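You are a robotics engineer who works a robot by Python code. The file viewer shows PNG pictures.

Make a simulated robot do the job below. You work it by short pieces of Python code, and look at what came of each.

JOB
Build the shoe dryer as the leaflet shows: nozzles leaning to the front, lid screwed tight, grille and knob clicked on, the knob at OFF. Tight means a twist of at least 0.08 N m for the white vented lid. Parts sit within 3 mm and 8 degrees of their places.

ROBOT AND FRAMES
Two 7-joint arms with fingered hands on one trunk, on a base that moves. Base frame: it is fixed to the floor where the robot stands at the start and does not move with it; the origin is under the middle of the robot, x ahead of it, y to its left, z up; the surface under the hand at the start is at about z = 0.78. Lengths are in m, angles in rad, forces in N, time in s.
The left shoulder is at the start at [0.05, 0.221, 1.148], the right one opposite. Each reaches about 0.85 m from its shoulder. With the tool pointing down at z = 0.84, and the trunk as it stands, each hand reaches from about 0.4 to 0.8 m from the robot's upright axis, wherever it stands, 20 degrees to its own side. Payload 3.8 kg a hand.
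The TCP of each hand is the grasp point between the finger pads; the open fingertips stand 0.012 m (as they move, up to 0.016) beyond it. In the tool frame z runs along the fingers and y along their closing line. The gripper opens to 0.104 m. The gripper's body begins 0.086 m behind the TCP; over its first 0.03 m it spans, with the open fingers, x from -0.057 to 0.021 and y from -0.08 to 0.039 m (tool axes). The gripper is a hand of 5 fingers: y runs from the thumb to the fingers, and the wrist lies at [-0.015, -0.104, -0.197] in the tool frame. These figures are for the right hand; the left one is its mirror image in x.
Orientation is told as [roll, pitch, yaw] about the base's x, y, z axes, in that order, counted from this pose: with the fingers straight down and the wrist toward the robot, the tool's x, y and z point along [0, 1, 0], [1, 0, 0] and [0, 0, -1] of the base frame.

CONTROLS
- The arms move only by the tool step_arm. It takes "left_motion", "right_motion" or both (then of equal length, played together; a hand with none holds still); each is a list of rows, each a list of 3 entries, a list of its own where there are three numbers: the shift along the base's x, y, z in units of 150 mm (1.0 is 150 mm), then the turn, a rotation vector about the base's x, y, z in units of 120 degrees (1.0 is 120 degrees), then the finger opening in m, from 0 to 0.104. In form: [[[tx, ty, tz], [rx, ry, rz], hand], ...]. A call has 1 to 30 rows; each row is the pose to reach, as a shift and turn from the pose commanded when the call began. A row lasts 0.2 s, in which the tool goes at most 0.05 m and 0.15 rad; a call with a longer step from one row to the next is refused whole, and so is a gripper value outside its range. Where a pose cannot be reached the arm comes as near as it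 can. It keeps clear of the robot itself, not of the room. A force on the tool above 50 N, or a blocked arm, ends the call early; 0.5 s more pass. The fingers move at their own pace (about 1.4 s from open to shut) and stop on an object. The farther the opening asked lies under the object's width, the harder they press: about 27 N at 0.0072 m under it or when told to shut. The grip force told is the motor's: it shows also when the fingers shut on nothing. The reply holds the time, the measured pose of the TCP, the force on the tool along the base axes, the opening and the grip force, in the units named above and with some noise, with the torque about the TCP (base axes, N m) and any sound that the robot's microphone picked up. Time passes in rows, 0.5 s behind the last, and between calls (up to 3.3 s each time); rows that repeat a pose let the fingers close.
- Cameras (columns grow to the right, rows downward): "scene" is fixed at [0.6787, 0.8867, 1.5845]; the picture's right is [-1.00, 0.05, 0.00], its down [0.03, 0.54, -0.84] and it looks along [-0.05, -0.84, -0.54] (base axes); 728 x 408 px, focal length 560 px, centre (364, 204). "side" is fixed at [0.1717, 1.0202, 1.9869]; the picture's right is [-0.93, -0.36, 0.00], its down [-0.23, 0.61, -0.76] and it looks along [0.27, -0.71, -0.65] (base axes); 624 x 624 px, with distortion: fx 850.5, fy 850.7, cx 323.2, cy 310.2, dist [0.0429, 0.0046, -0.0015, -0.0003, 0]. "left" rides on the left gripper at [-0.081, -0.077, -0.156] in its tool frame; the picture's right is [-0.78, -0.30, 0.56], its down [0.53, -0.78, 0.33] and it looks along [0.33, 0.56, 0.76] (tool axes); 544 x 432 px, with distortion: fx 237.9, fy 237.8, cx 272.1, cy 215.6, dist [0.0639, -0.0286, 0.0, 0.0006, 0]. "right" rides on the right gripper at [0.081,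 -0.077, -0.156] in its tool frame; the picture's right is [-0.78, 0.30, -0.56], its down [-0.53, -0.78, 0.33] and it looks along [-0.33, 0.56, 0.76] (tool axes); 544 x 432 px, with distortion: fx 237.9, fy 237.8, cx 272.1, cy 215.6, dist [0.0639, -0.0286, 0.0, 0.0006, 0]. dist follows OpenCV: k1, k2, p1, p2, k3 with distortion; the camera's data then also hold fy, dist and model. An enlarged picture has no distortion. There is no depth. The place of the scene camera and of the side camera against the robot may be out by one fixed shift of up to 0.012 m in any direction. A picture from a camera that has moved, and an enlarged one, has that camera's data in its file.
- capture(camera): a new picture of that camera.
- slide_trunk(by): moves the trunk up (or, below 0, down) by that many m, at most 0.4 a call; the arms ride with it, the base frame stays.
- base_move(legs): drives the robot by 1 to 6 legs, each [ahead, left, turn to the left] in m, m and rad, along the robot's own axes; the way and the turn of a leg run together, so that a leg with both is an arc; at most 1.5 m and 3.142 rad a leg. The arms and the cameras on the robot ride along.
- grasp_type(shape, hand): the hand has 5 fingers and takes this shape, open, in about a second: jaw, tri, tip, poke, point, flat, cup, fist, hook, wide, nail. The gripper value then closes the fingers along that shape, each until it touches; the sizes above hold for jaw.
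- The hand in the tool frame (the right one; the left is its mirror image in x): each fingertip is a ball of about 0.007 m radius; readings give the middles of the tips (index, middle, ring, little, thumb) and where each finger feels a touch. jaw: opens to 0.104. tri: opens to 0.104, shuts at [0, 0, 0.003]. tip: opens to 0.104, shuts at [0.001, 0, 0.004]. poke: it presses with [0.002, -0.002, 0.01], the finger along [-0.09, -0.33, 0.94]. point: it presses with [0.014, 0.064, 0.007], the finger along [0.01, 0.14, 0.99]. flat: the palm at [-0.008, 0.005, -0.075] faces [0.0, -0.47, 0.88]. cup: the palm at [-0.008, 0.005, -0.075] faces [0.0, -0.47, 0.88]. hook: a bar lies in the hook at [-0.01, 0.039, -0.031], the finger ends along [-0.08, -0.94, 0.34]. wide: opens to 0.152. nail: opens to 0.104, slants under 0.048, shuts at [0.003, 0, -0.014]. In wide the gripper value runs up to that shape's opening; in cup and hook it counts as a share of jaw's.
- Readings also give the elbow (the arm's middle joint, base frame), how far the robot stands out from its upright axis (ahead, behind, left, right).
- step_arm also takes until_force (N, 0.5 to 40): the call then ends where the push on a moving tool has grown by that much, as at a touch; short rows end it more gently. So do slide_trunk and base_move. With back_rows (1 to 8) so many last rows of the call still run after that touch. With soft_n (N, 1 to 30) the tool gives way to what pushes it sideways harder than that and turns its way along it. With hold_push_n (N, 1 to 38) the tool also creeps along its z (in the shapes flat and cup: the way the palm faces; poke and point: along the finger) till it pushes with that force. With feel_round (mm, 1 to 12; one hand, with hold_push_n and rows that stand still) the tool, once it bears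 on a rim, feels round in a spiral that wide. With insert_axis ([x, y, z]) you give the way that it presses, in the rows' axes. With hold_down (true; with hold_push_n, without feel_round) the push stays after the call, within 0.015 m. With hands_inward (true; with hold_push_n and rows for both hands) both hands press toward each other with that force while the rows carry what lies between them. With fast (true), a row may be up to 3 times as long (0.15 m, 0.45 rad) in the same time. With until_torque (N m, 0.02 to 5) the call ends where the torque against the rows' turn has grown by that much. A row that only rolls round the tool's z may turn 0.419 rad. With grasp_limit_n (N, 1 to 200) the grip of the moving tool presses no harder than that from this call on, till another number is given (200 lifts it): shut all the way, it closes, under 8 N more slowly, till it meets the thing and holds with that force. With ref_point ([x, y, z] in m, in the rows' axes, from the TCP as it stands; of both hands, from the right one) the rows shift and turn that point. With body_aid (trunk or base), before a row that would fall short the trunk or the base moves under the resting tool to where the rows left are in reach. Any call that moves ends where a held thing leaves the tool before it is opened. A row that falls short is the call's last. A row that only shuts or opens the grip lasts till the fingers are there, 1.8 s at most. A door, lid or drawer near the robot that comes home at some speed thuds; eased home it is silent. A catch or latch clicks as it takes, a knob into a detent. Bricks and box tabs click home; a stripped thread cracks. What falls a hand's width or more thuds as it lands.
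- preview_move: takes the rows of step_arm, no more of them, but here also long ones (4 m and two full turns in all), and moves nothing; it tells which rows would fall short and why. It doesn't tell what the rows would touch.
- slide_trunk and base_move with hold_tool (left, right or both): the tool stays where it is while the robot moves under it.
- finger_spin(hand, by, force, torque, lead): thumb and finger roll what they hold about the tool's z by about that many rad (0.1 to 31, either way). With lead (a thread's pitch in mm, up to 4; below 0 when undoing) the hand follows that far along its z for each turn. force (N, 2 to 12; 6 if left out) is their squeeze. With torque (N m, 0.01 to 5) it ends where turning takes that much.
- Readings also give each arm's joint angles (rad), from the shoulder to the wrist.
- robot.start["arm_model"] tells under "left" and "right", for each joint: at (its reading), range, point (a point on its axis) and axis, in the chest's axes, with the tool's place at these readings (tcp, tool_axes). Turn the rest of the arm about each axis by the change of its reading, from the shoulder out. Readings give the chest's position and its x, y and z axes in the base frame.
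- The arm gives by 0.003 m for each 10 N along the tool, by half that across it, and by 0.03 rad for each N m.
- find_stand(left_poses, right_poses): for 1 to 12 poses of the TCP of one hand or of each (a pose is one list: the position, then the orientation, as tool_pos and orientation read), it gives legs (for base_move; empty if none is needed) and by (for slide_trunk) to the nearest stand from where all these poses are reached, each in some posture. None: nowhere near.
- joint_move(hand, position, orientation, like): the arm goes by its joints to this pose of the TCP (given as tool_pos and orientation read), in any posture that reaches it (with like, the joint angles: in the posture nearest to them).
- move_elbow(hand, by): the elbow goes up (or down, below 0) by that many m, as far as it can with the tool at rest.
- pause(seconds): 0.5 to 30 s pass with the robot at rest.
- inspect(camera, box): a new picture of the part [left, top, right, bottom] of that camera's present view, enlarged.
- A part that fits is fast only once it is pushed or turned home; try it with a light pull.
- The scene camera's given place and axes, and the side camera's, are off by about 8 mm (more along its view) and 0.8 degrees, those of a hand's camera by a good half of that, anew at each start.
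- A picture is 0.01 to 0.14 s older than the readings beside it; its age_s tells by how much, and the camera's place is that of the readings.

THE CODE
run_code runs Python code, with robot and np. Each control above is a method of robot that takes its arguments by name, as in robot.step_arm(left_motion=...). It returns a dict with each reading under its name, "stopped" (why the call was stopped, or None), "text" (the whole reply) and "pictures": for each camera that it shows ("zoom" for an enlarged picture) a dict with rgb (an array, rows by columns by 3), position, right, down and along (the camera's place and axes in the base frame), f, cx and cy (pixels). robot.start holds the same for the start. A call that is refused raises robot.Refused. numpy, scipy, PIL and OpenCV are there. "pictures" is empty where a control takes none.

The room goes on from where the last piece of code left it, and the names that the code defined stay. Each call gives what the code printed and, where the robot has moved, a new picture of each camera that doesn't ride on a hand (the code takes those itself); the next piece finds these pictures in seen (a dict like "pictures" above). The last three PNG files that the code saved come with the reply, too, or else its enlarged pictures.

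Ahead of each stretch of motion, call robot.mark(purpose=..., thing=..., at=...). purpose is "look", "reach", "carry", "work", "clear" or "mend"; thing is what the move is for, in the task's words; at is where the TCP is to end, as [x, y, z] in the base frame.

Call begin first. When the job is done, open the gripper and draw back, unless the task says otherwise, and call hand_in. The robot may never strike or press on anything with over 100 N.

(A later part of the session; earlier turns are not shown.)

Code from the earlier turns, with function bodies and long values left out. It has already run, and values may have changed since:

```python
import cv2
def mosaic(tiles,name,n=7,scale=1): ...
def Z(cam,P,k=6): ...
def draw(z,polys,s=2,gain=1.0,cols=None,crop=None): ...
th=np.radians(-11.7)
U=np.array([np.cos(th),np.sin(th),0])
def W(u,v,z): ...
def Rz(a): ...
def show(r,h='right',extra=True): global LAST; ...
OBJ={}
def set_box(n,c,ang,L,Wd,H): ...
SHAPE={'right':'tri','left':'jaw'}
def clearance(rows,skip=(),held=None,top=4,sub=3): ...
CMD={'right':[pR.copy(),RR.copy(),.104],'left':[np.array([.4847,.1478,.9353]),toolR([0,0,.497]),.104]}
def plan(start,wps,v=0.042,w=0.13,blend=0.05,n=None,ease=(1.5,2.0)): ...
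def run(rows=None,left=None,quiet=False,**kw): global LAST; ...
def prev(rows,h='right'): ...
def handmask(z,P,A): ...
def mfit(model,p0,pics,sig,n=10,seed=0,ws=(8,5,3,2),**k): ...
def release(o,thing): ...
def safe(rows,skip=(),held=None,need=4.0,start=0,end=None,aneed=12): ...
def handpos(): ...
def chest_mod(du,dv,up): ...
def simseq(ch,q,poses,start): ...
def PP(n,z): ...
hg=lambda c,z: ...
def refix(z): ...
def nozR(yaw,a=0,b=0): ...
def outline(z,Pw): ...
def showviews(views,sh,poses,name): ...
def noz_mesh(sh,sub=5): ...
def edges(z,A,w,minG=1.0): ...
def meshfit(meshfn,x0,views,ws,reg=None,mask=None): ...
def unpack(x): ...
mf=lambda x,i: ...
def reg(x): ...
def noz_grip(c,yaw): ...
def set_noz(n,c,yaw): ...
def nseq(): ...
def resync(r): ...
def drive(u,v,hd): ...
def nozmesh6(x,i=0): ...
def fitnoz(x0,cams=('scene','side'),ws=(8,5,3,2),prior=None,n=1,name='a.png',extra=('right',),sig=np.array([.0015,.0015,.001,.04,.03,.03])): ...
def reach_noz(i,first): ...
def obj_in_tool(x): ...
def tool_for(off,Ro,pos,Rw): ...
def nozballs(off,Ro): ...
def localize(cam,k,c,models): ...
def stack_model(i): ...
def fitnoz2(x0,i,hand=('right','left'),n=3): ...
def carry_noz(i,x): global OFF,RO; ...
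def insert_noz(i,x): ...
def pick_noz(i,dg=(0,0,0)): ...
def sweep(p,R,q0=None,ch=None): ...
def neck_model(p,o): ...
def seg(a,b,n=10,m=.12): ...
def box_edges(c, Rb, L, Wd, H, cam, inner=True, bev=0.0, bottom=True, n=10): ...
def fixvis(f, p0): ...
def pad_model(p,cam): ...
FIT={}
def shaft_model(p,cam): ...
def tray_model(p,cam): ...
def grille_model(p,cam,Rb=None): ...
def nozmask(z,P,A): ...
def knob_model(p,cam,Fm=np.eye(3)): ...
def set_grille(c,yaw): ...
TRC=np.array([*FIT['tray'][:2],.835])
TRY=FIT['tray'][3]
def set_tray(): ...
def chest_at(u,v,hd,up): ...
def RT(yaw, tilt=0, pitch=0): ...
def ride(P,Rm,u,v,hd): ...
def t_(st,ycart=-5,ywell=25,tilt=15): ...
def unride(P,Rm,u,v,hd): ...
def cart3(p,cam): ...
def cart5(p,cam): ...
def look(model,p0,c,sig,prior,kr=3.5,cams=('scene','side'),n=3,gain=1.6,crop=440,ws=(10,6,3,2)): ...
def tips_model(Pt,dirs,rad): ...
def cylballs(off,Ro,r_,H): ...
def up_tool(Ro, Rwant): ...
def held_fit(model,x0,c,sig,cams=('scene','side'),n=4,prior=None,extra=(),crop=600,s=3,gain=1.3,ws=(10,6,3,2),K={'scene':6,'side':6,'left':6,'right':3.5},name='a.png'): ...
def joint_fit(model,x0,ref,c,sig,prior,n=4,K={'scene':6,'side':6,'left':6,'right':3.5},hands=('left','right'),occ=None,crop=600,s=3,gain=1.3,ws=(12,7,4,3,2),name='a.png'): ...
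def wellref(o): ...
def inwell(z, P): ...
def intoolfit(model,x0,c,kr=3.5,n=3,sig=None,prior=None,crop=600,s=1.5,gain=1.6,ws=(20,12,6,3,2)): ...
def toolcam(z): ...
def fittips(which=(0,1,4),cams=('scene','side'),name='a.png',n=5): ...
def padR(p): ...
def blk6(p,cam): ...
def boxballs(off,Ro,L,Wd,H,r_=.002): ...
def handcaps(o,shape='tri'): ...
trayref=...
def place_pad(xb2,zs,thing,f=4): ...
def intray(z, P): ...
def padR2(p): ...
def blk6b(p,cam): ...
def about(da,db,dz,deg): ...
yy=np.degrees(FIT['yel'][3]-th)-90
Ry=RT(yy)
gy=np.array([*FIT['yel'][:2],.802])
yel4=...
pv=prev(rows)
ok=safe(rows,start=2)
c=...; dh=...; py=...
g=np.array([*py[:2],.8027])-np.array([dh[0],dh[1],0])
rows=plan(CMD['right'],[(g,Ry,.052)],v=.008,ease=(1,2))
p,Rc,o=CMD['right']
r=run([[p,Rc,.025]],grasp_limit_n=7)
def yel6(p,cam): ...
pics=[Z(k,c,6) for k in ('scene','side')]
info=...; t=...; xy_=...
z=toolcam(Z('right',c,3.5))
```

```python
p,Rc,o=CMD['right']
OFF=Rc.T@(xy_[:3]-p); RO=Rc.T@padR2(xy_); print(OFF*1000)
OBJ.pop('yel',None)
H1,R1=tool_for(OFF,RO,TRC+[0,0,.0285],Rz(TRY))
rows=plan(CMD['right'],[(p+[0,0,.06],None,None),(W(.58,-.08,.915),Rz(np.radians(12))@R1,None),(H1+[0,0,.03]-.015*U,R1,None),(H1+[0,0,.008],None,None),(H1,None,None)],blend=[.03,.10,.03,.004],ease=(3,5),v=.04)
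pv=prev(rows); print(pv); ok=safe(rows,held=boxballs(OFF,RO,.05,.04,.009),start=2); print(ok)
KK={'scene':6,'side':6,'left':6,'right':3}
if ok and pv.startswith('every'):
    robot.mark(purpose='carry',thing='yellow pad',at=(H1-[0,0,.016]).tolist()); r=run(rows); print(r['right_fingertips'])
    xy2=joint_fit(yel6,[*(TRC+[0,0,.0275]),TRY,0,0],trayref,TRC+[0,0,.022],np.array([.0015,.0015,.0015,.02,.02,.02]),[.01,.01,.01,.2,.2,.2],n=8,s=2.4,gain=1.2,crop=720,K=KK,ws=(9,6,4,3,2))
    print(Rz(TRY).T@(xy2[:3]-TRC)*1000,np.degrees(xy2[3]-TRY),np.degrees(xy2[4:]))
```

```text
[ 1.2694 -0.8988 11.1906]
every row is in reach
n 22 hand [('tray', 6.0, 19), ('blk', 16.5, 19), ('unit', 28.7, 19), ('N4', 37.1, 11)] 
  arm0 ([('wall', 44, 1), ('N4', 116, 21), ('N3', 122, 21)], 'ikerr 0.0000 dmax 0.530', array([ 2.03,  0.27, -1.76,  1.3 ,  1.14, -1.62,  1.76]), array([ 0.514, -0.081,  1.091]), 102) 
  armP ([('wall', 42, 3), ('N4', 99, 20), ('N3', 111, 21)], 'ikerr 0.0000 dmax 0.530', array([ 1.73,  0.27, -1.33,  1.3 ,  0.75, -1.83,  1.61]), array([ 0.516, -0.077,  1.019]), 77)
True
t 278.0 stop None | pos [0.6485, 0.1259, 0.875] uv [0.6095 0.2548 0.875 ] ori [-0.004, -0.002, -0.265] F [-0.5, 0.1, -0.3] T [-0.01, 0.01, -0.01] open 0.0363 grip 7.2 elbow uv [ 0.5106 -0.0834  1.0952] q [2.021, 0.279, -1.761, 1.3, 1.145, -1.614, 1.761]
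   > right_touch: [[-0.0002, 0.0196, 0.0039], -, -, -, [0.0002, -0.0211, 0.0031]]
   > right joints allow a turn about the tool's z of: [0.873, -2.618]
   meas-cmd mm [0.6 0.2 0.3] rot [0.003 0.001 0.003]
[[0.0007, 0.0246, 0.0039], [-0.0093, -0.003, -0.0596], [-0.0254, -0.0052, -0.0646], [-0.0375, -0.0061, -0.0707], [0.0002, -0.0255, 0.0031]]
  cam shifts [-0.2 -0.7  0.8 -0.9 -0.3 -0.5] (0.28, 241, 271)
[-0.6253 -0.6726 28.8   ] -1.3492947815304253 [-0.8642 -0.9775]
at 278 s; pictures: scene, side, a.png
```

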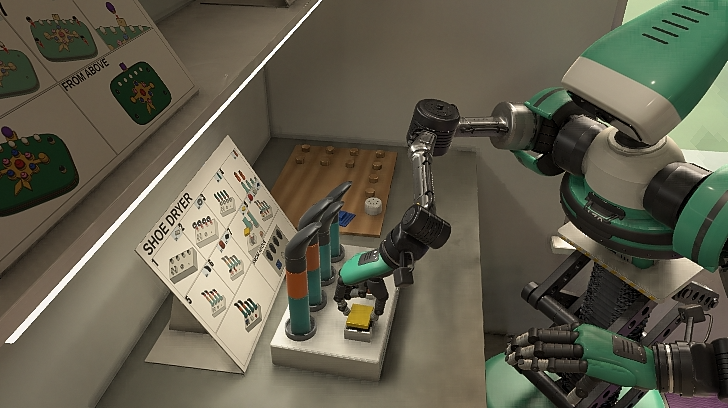

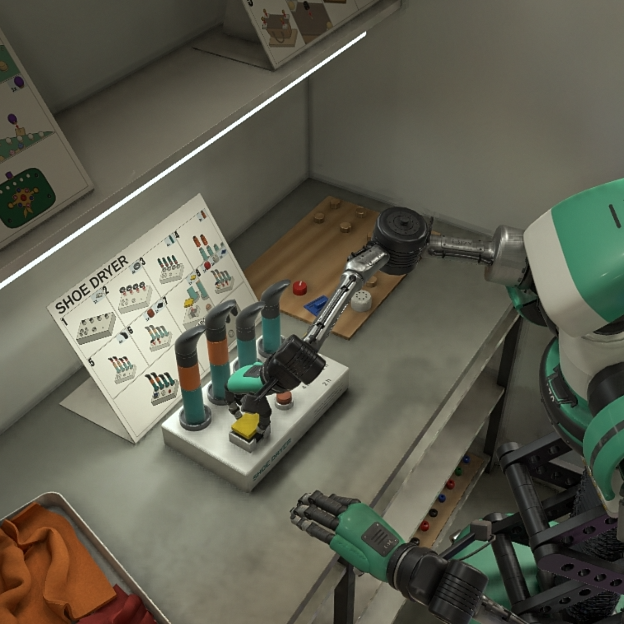

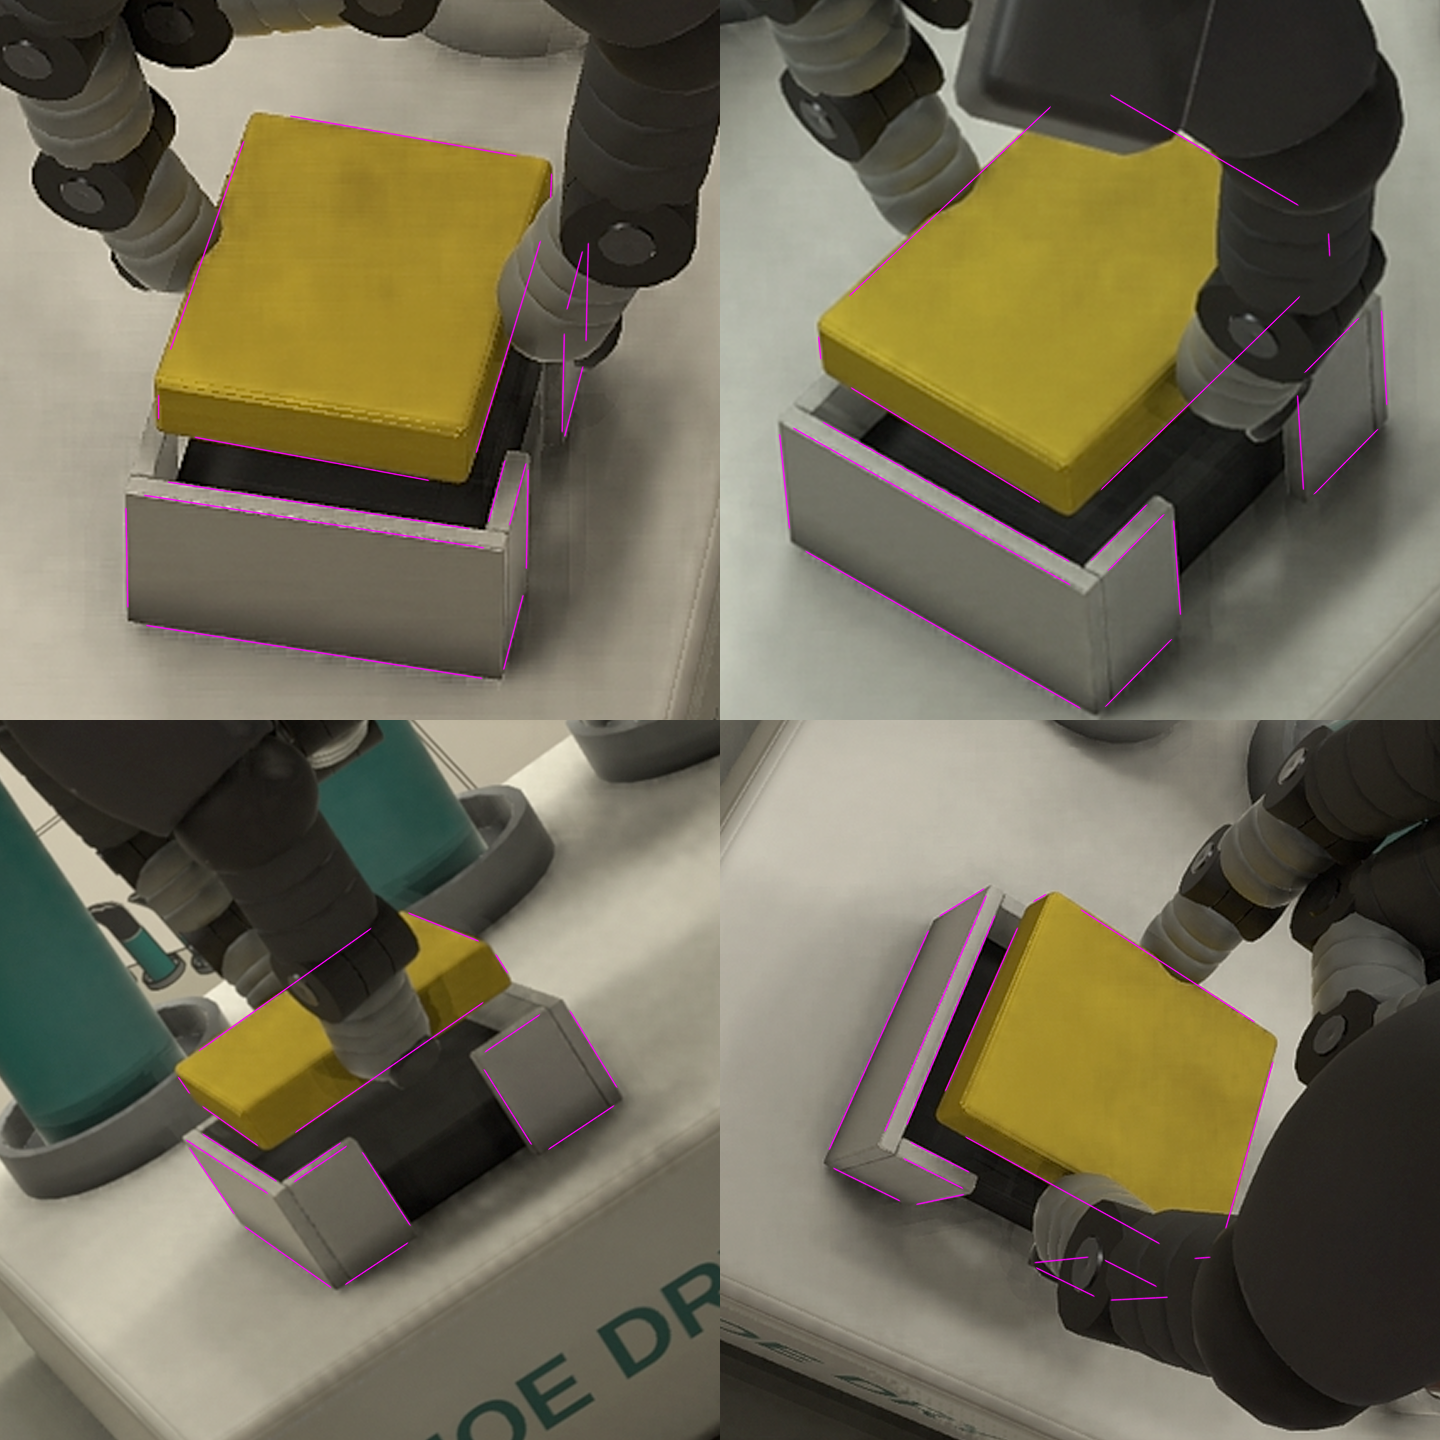

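```python
def place_pad(xb2,zs,thing,f=4,gain=1.0,da=0,db=0):
    p,Rc,o=CMD['right']; off=Rc.T@(xb2[:3]-p); Ro=Rc.T@padR2(xb2)
    rows=[[*tool_for(off,Ro,TRC+Rz(TRY)@[da,db,dz],Rz(TRY)),o] for dz in zs]
    return run(rows,until_force=f)
r=place_pad(xy2,(.0268,.0250),'yellow pad')
xy3=joint_fit(yel6,[*(TRC+[0,0,.025]),TRY,0,0],trayref,TRC+[0,0,.022],np.array([.0007,.0007,.0007,.01,.01,.01]),[.01,.01,.01,.2,.2,.2],n=6,s=2.4,gain=1.2,crop=720,K=KK,ws=(7,5,3,2))
print(Rz(TRY).T@(xy3[:3]-TRC)*1000,np.degrees(xy3[3]-TRY),np.degrees(xy3[4:]))
```

```text
t 278.9 stop None | pos [0.6484, 0.1265, 0.87] uv [0.6093 0.2554 0.87  ] ori [0.011, 0.009, -0.245] F [-0.4, -0.4, 0.3] T [0.03, -0.02, -0.02] open 0.0356 grip 6.7 elbow uv [ 0.5171 -0.0851  1.0924] q [2.011, 0.297, -1.756, 1.318, 1.14, -1.59, 1.759]
   > right_touch: [[0.0001, 0.0182, 0.004], -, -, -, [0.0003, -0.0205, 0.0034]]
   > right joints allow a turn about the tool's z of: [0.873, -2.618]
   meas-cmd mm [ 0.8  0.2 -0.9] rot [ 0.002 -0.005 -0.001]
  cam shifts [-2.7  0.4  2.2 -0.6  1.3 -0.4] (0.23, 215, 242)
[ 1.4955  0.444  24.0828] -0.38518611802894565 [-2.4573  0.6564]
at 279 s; pictures: scene, side, a.png
```

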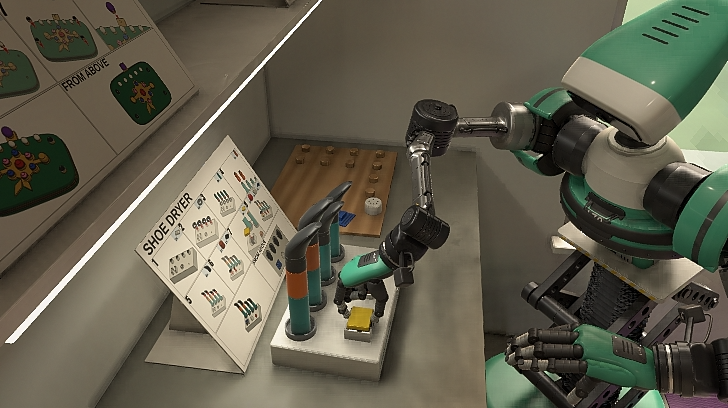

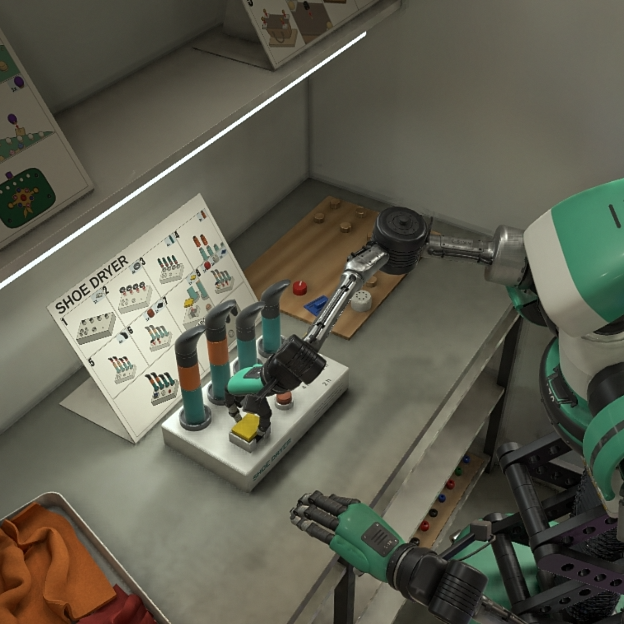

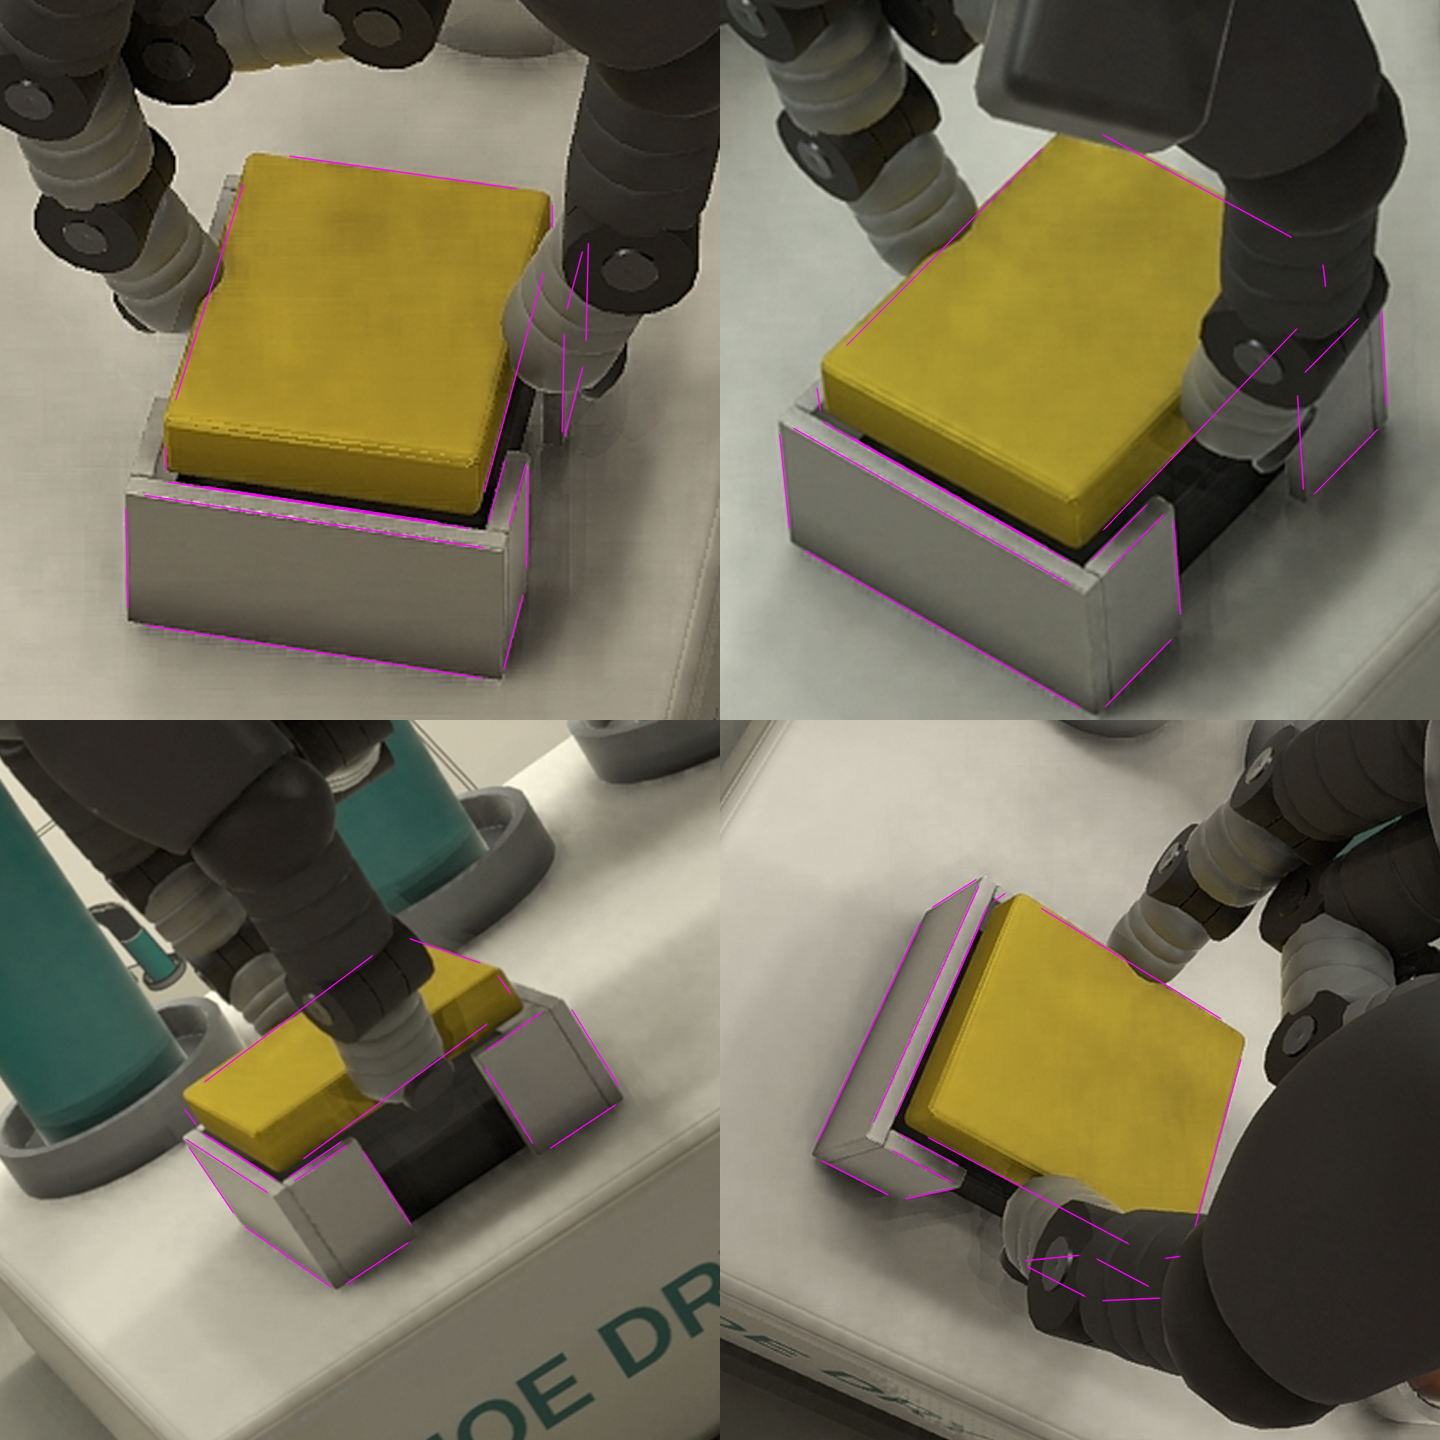

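```python
def chroma(z,kind):
    f=cv2.GaussianBlur(z['rgb'].astype(np.float32),(0,0),.6)+4; r_,g_,b_=f[...,0],f[...,1],f[...,2]; s=r_+g_+b_
    v={'yellow':((r_+g_)/2-b_)/s,'blue':(b_-r_)/s,'red':(r_-(g_+b_)/2)/s}[kind]
    lo,hi={'yellow':(.10,.30),'blue':(-.05,.15),'red':(.10,.35)}[kind]
    m=np.clip((v-lo)/(hi-lo),0,1); d=dict(z); d['rgb']=np.repeat((255*m**(1/.7)).astype(np.uint8)[...,None],3,2); d['orig']=z['rgb']; return d
def locpics(ref,c,K,hands=('left','right'),occ=None):
    pics=[Z(k,c,K[k]) for k in ('scene','side')]
    for k in hands:
        z=Z(k,c,K[k]); d,info,t=mfit(lambda d,o:[P+d for P in ref(o)],[0,0,0],[z],np.array([.0007]*3),n=5,ws=(9,5,3,2),prior=[.002]*3,mask=handmask)
        print('  loc',k,np.round(d*1000,1),info); z['position']=z['position']-d; pics.append(z)
    return pics
def colfit(model,x0,ref,c,kind,sig,prior,K=KK,n=4,ws=(9,5,3,2),occ=None,s=2.4,gain=1.2,crop=720,hands=('left','right')):
    pics=locpics(ref,c,K,hands); cp=[chroma(z,kind) for z in pics]
    msk=(lambda z,P,A:handmask(z,P,A)&occ(z,P)) if occ else handmask
    p,info,t=mfit(model,x0,cp,sig,n=n,ws=ws,prior=prior,mask=msk,minG=8)
    mosaic([draw(z,model(p,z['position'])+ref(z['position']),s=s if j<2 else s*.7,gain=gain,crop=(c,crop)) for j,z in enumerate(pics)],'a.png',2); print('  fit',info)
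    return p
xy3=colfit(yel6,[*(TRC+[0,0,.025]),TRY,0,0],trayref,TRC+[0,0,.022],'yellow',np.array([.0007,.0007,.0007,.01,.01,.01]),[.01,.01,.01,.2,.2,.2])
print(Rz(TRY).T@(xy3[:3]-TRC)*1000,np.degrees(xy3[3]-TRY),np.degrees(xy3[4:]))
```

```text
loc left [-0.7 -0.5  1.2] (0.26, 65, 69)
  loc right [-0.4  1.  -1.2] (0.24, 58, 59)
  fit (0.56, 101, 135)
[ 0.5998 -0.2137 23.5691] 0.21442192526063292 [-0.4537 -0.7153]
at 279 s; pictures: a.png
```

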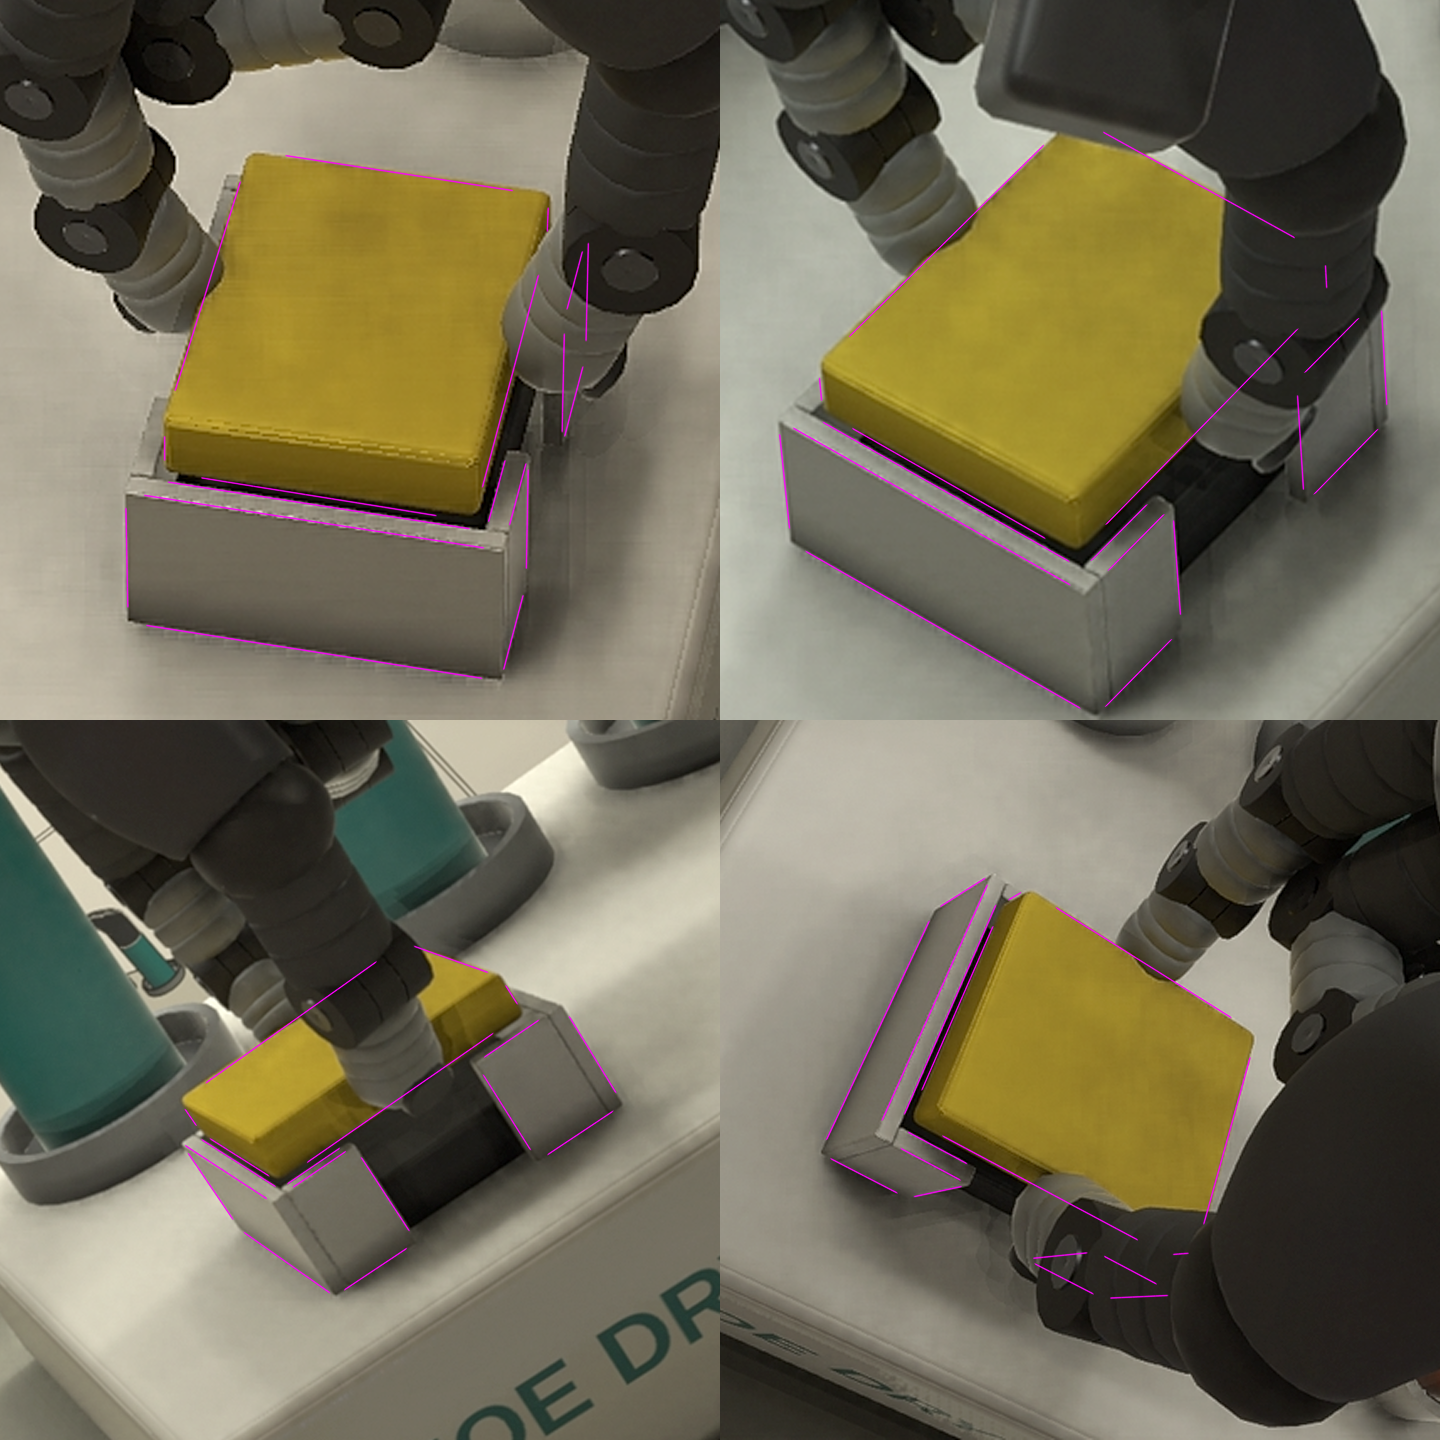

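```python
p,Rc,o=CMD['right']; Rt=Rz(TRY)
rows=[[p+Rt@np.array([da,0,dz])*.001,Rc,o] for da,dz in ((-.4,-.7),(-.5,-2),(-.5,-4),(-.5,-6.5),(-.5,-9),(-.5,-11),(-.5,-12))]
r=run(rows,until_force=3)
xy4=colfit(yel6,[*(TRC+[0,0,.0125]),TRY,0,0],trayref,TRC+[0,0,.018],'yellow',np.array([.0007,.0007,.0007,.01,.01,.01]),[.01,.01,.01,.2,.2,.2],occ=intray)
print(Rz(TRY).T@(xy4[:3]-TRC)*1000,np.degrees(xy4[3]-TRY),np.degrees(xy4[4:]))
```

```text
t 280.5 stop None | pos [0.6484, 0.1251, 0.8587] uv [0.6096 0.254  0.8587] ori [0.009, 0.009, -0.245] F [-0.2, 0.6, -1.2] T [0.01, 0.03, -0.02] open 0.0354 grip 6.9 elbow uv [ 0.5146 -0.086   1.0832] q [1.995, 0.297, -1.761, 1.319, 1.126, -1.58, 1.77]
   > right_touch: [[-0.0003, 0.0186, 0.0041], -, -, -, [0.0005, -0.0213, 0.003]]
   > right joints allow a turn about the tool's z of: [0.873, -2.618]
   meas-cmd mm [ 0.9 -0.7 -0.2] rot [-0.    -0.004 -0.001]
  loc left [-0.6 -0.7  1. ] (0.24, 67, 72)
  loc right [-1.   0.1  0.1] (0.24, 59, 59)
  fit (0.42, 51, 62)
[ 0.5704 -0.6171 13.7594] 0.30022865509971786 [-2.6605  0.5801]
at 281 s; pictures: scene, side, a.png
```

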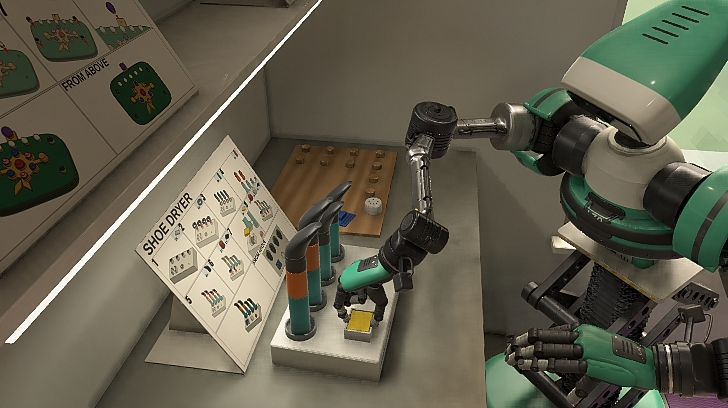

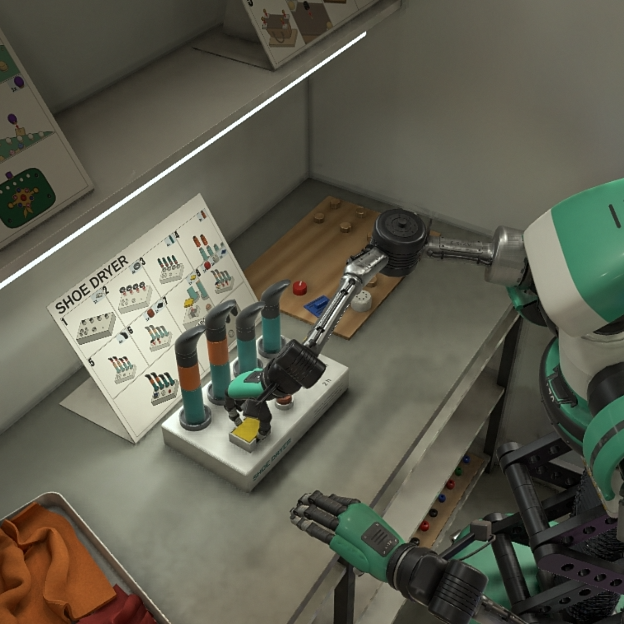

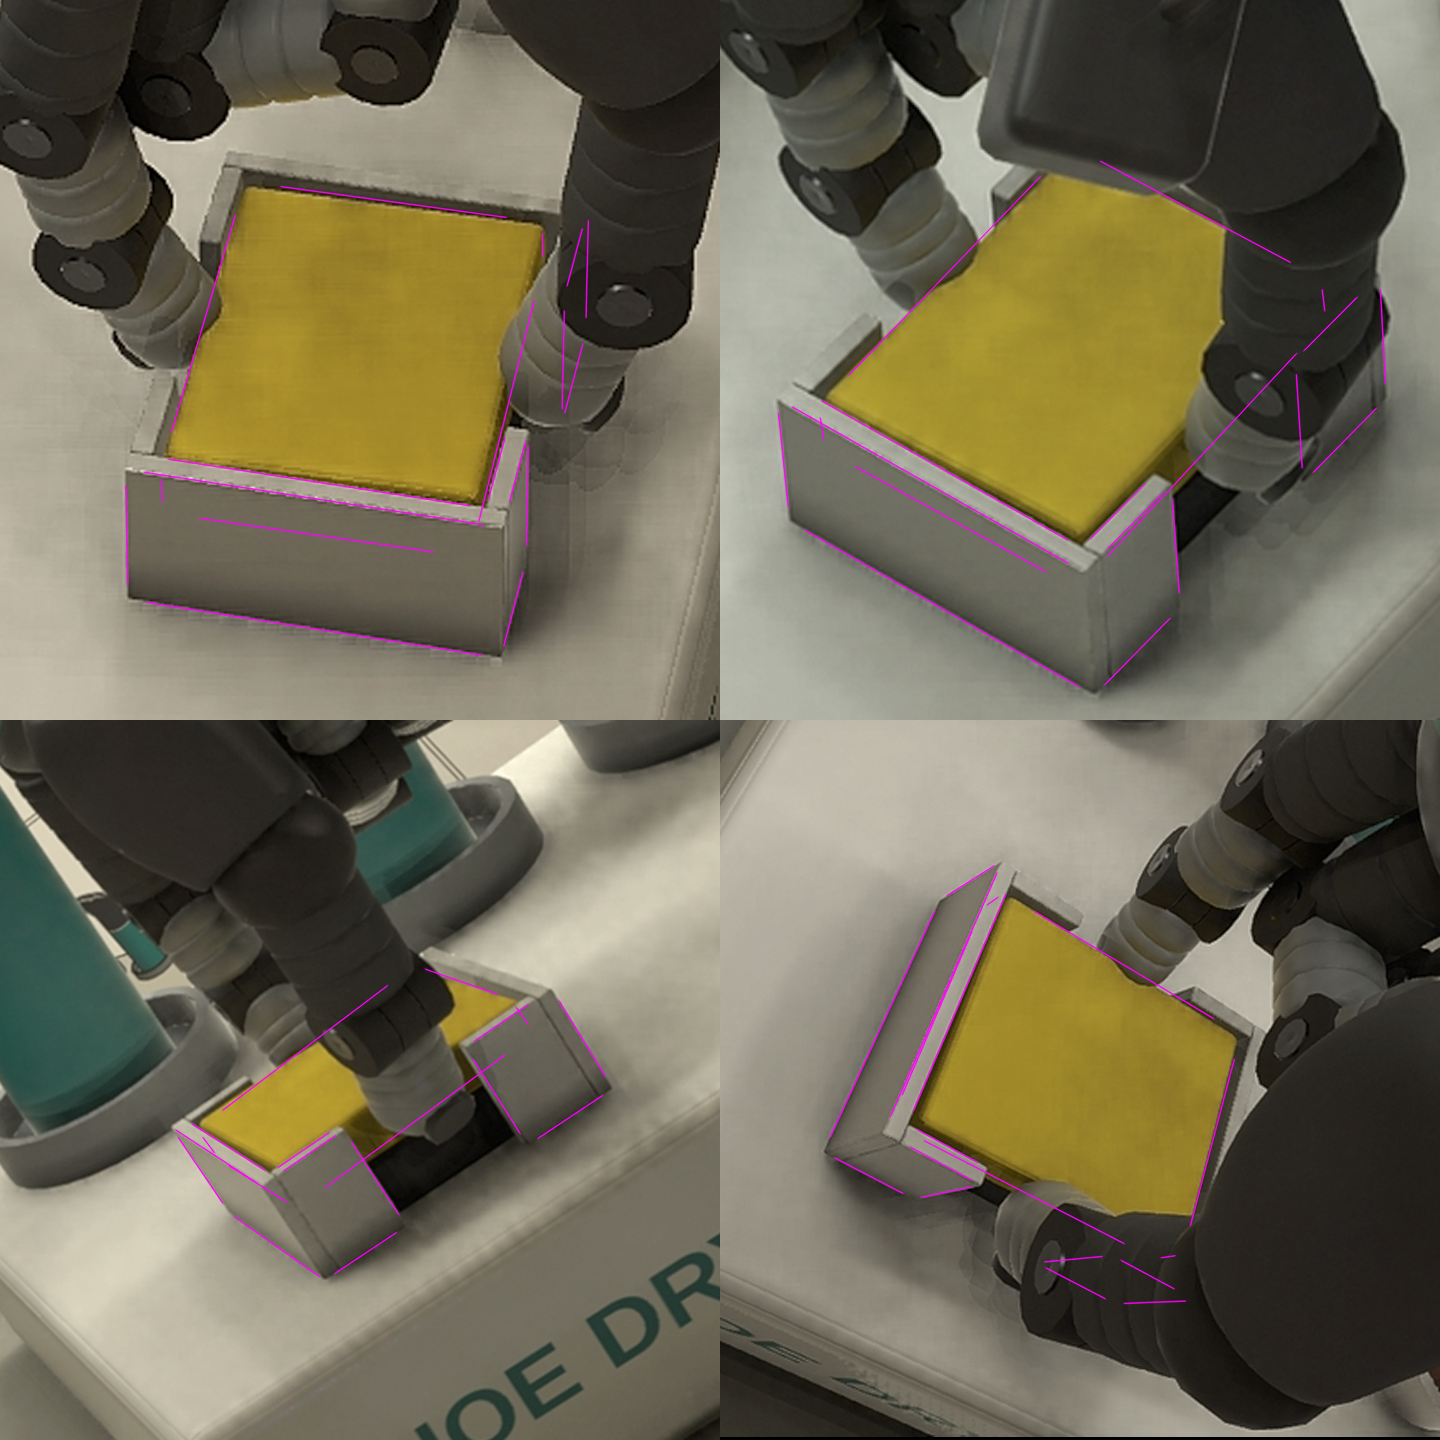

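```python
set_box('yel',TRC+[0,0,.012],TRY,.05,.04,.009)
p,Rc,o=CMD['right']; yg=np.degrees(FIT['grille'][3]-th)-90; Rg=RT(yg); gg=np.array([*FIT['grille'][:2],.807]); print(yg)
rows=plan([p,Rc,.052],[(p+[0,0,.04],None,None),(W(.58,.12,.915),None,None),(W(.58,-.06,.91),None,.06),(gg+[0,0,.075]-.02*U,Rg,.104),(gg+[0,0,.05],None,None)],blend=[.015,.06,.06,.03],ease=(3,3))
pv=prev(rows); print(pv); ok=safe(rows,start=2); print(ok,clearance(rows[:3]))
if ok and pv.startswith('every'):
    r=release(.052,'yellow pad')
    robot.mark(purpose='reach',thing='blue grille',at=gg.tolist()); r=run(rows)
    if r['stopped'] is None:
        r=robot.grasp_type(shape='tri',hand='right'); show(r); SHAPE['right']='tri'; CMD['right'][2]=.104; print(r['right_fingertips'])
        def gr4(p,cam): return grille_model([*p[:4],*FIT['grille'][4:10]],cam)
        c=FIT['grille'][:3]+[0,0,.006]
        pics=[Z(k,c,6) for k in ('scene','side')]
        pg,info,t=mfit(gr4,FIT['grille'][:4],pics,np.array([.001,.001,0,.01]),n=3,ws=(6,4,3,2),prior=[.005,.005,.0002,.1],mask=lambda z,P,A:handmask(z,P,A)&nozmask(z,P,A),crop=600,s=2,gain=1.4)
        print('fixed shift',(pg[:3]-FIT['grille'][:3])*1000,np.degrees(pg[3]-FIT['grille'][3]),info)
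        z=toolcam(Z('right',c,3.5))
        ph,info,t2=mfit(gr4,pg,[z],np.array([.001,.001,.001,.01]),n=4,ws=(12,6,3,2),mask=handmask,crop=600,s=1.5,gain=1.4)
        print('hand cam, cmd frame - fixed',(ph[:3]-pg[:3])*1000,np.degrees(ph[3]-pg[3]),info)
        t3=[draw(Z(k,TRC+[0,0,.015],6),[],s=2,gain=1.1,crop=(TRC+[0,0,.015],600)) for k in ('scene','side','left')]
        mosaic(t+t2+t3,'a.png',3)
```

```text
-16.4444208023815
every row is in reach
n 16 hand [('tray', 32.8, 0), ('yel', 35.9, 0), ('N3', 38.2, 2), ('knob', 38.5, 13)] 
  arm0 ([('wall', 104, 13), ('N4', 111, 0), ('N3', 118, 0)], 'ikerr 0.0000 dmax 0.528', array([ 2.04,  1.59, -1.75,  2.07,  0.94, -1.53,  1.47]), array([ 0.468, -0.433,  1.046]), 89) 
  armP ([('wall', 103, 13), ('N4', 109, 0), ('N3', 117, 0)], 'ikerr 0.0000 dmax 0.528', array([ 1.31,  1.59, -1.02,  2.07,  0.95, -1.52,  1.48]), array([ 0.468, -0.433,  1.049]), 90)
True [('yel', np.float64(6.1), 0), ('tray', np.float64(7.1), 0), ('blk', np.float64(12.0), 0), ('unit', np.float64(19.5), 0)]
t 282.0 stop None | pos [0.6483, 0.1252, 0.8589] uv [0.6094 0.2541 0.8589] ori [0.011, 0.009, -0.245] F [-0.1, 0.2, 0.4] T [0.02, 0.0, 0.02] open 0.052 grip 0.1 elbow uv [ 0.5146 -0.086   1.0832] q [1.995, 0.297, -1.761, 1.319, 1.126, -1.58, 1.77]
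   > left_mean force: [0.07, 0.09, -0.09]
   > right_mean force: [-0.05, -0.1, 0.05]
   > right joints allow a turn about the tool's z of: [0.873, -2.618]
   meas-cmd mm [ 0.8 -0.6  0. ] rot [ 0.002 -0.005 -0.001]
t 285.6 stop None | pos [0.6781, -0.3009, 0.8546] uv [ 0.725  -0.1571  0.8546] ori [0.004, -0.002, -0.492] F [0.3, 0.4, 0.0] T [0.04, -0.01, -0.03] open 0.0926 grip 0.1 elbow uv [ 0.4639 -0.4354  1.0485] q [2.019, 1.592, -1.737, 2.075, 0.932, -1.52, 1.478]
   > right joints allow a turn about the tool's z of: [1.92, -4.014]
   meas-cmd mm [ 0.7 -1.1 -2.4] rot [ 0.003 -0.004 -0.001]
t 286.6 stop None | pos [0.6781, -0.3007, 0.8543] uv [ 0.725  -0.1569  0.8543] ori [0.004, -0.003, -0.492] F [-0.7, -0.2, 0.5] T [0.01, 0.01, 0.02] open 0.0996 grip 0.1 elbow uv [ 0.4639 -0.4354  1.0485] q [2.019, 1.592, -1.737, 2.077, 0.929, -1.518, 1.48]
[[0.0093, 0.0582, 0.0036], [-0.0091, 0.0545, 0.0035], [-0.0242, -0.0063, -0.0549], [-0.0359, -0.0093, -0.0616], [-0.0005, -0.0593, 0.0018]]
fixed shift [-0.0335  0.0188  0.0254] -0.019224382669349005 (0.24, 128, 154)
hand cam, cmd frame - fixed [-0.8769  1.1426  2.5476] 0.14285032870542932 (0.46, 75, 92)
at 287 s; pictures: scene, side, a.png
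```

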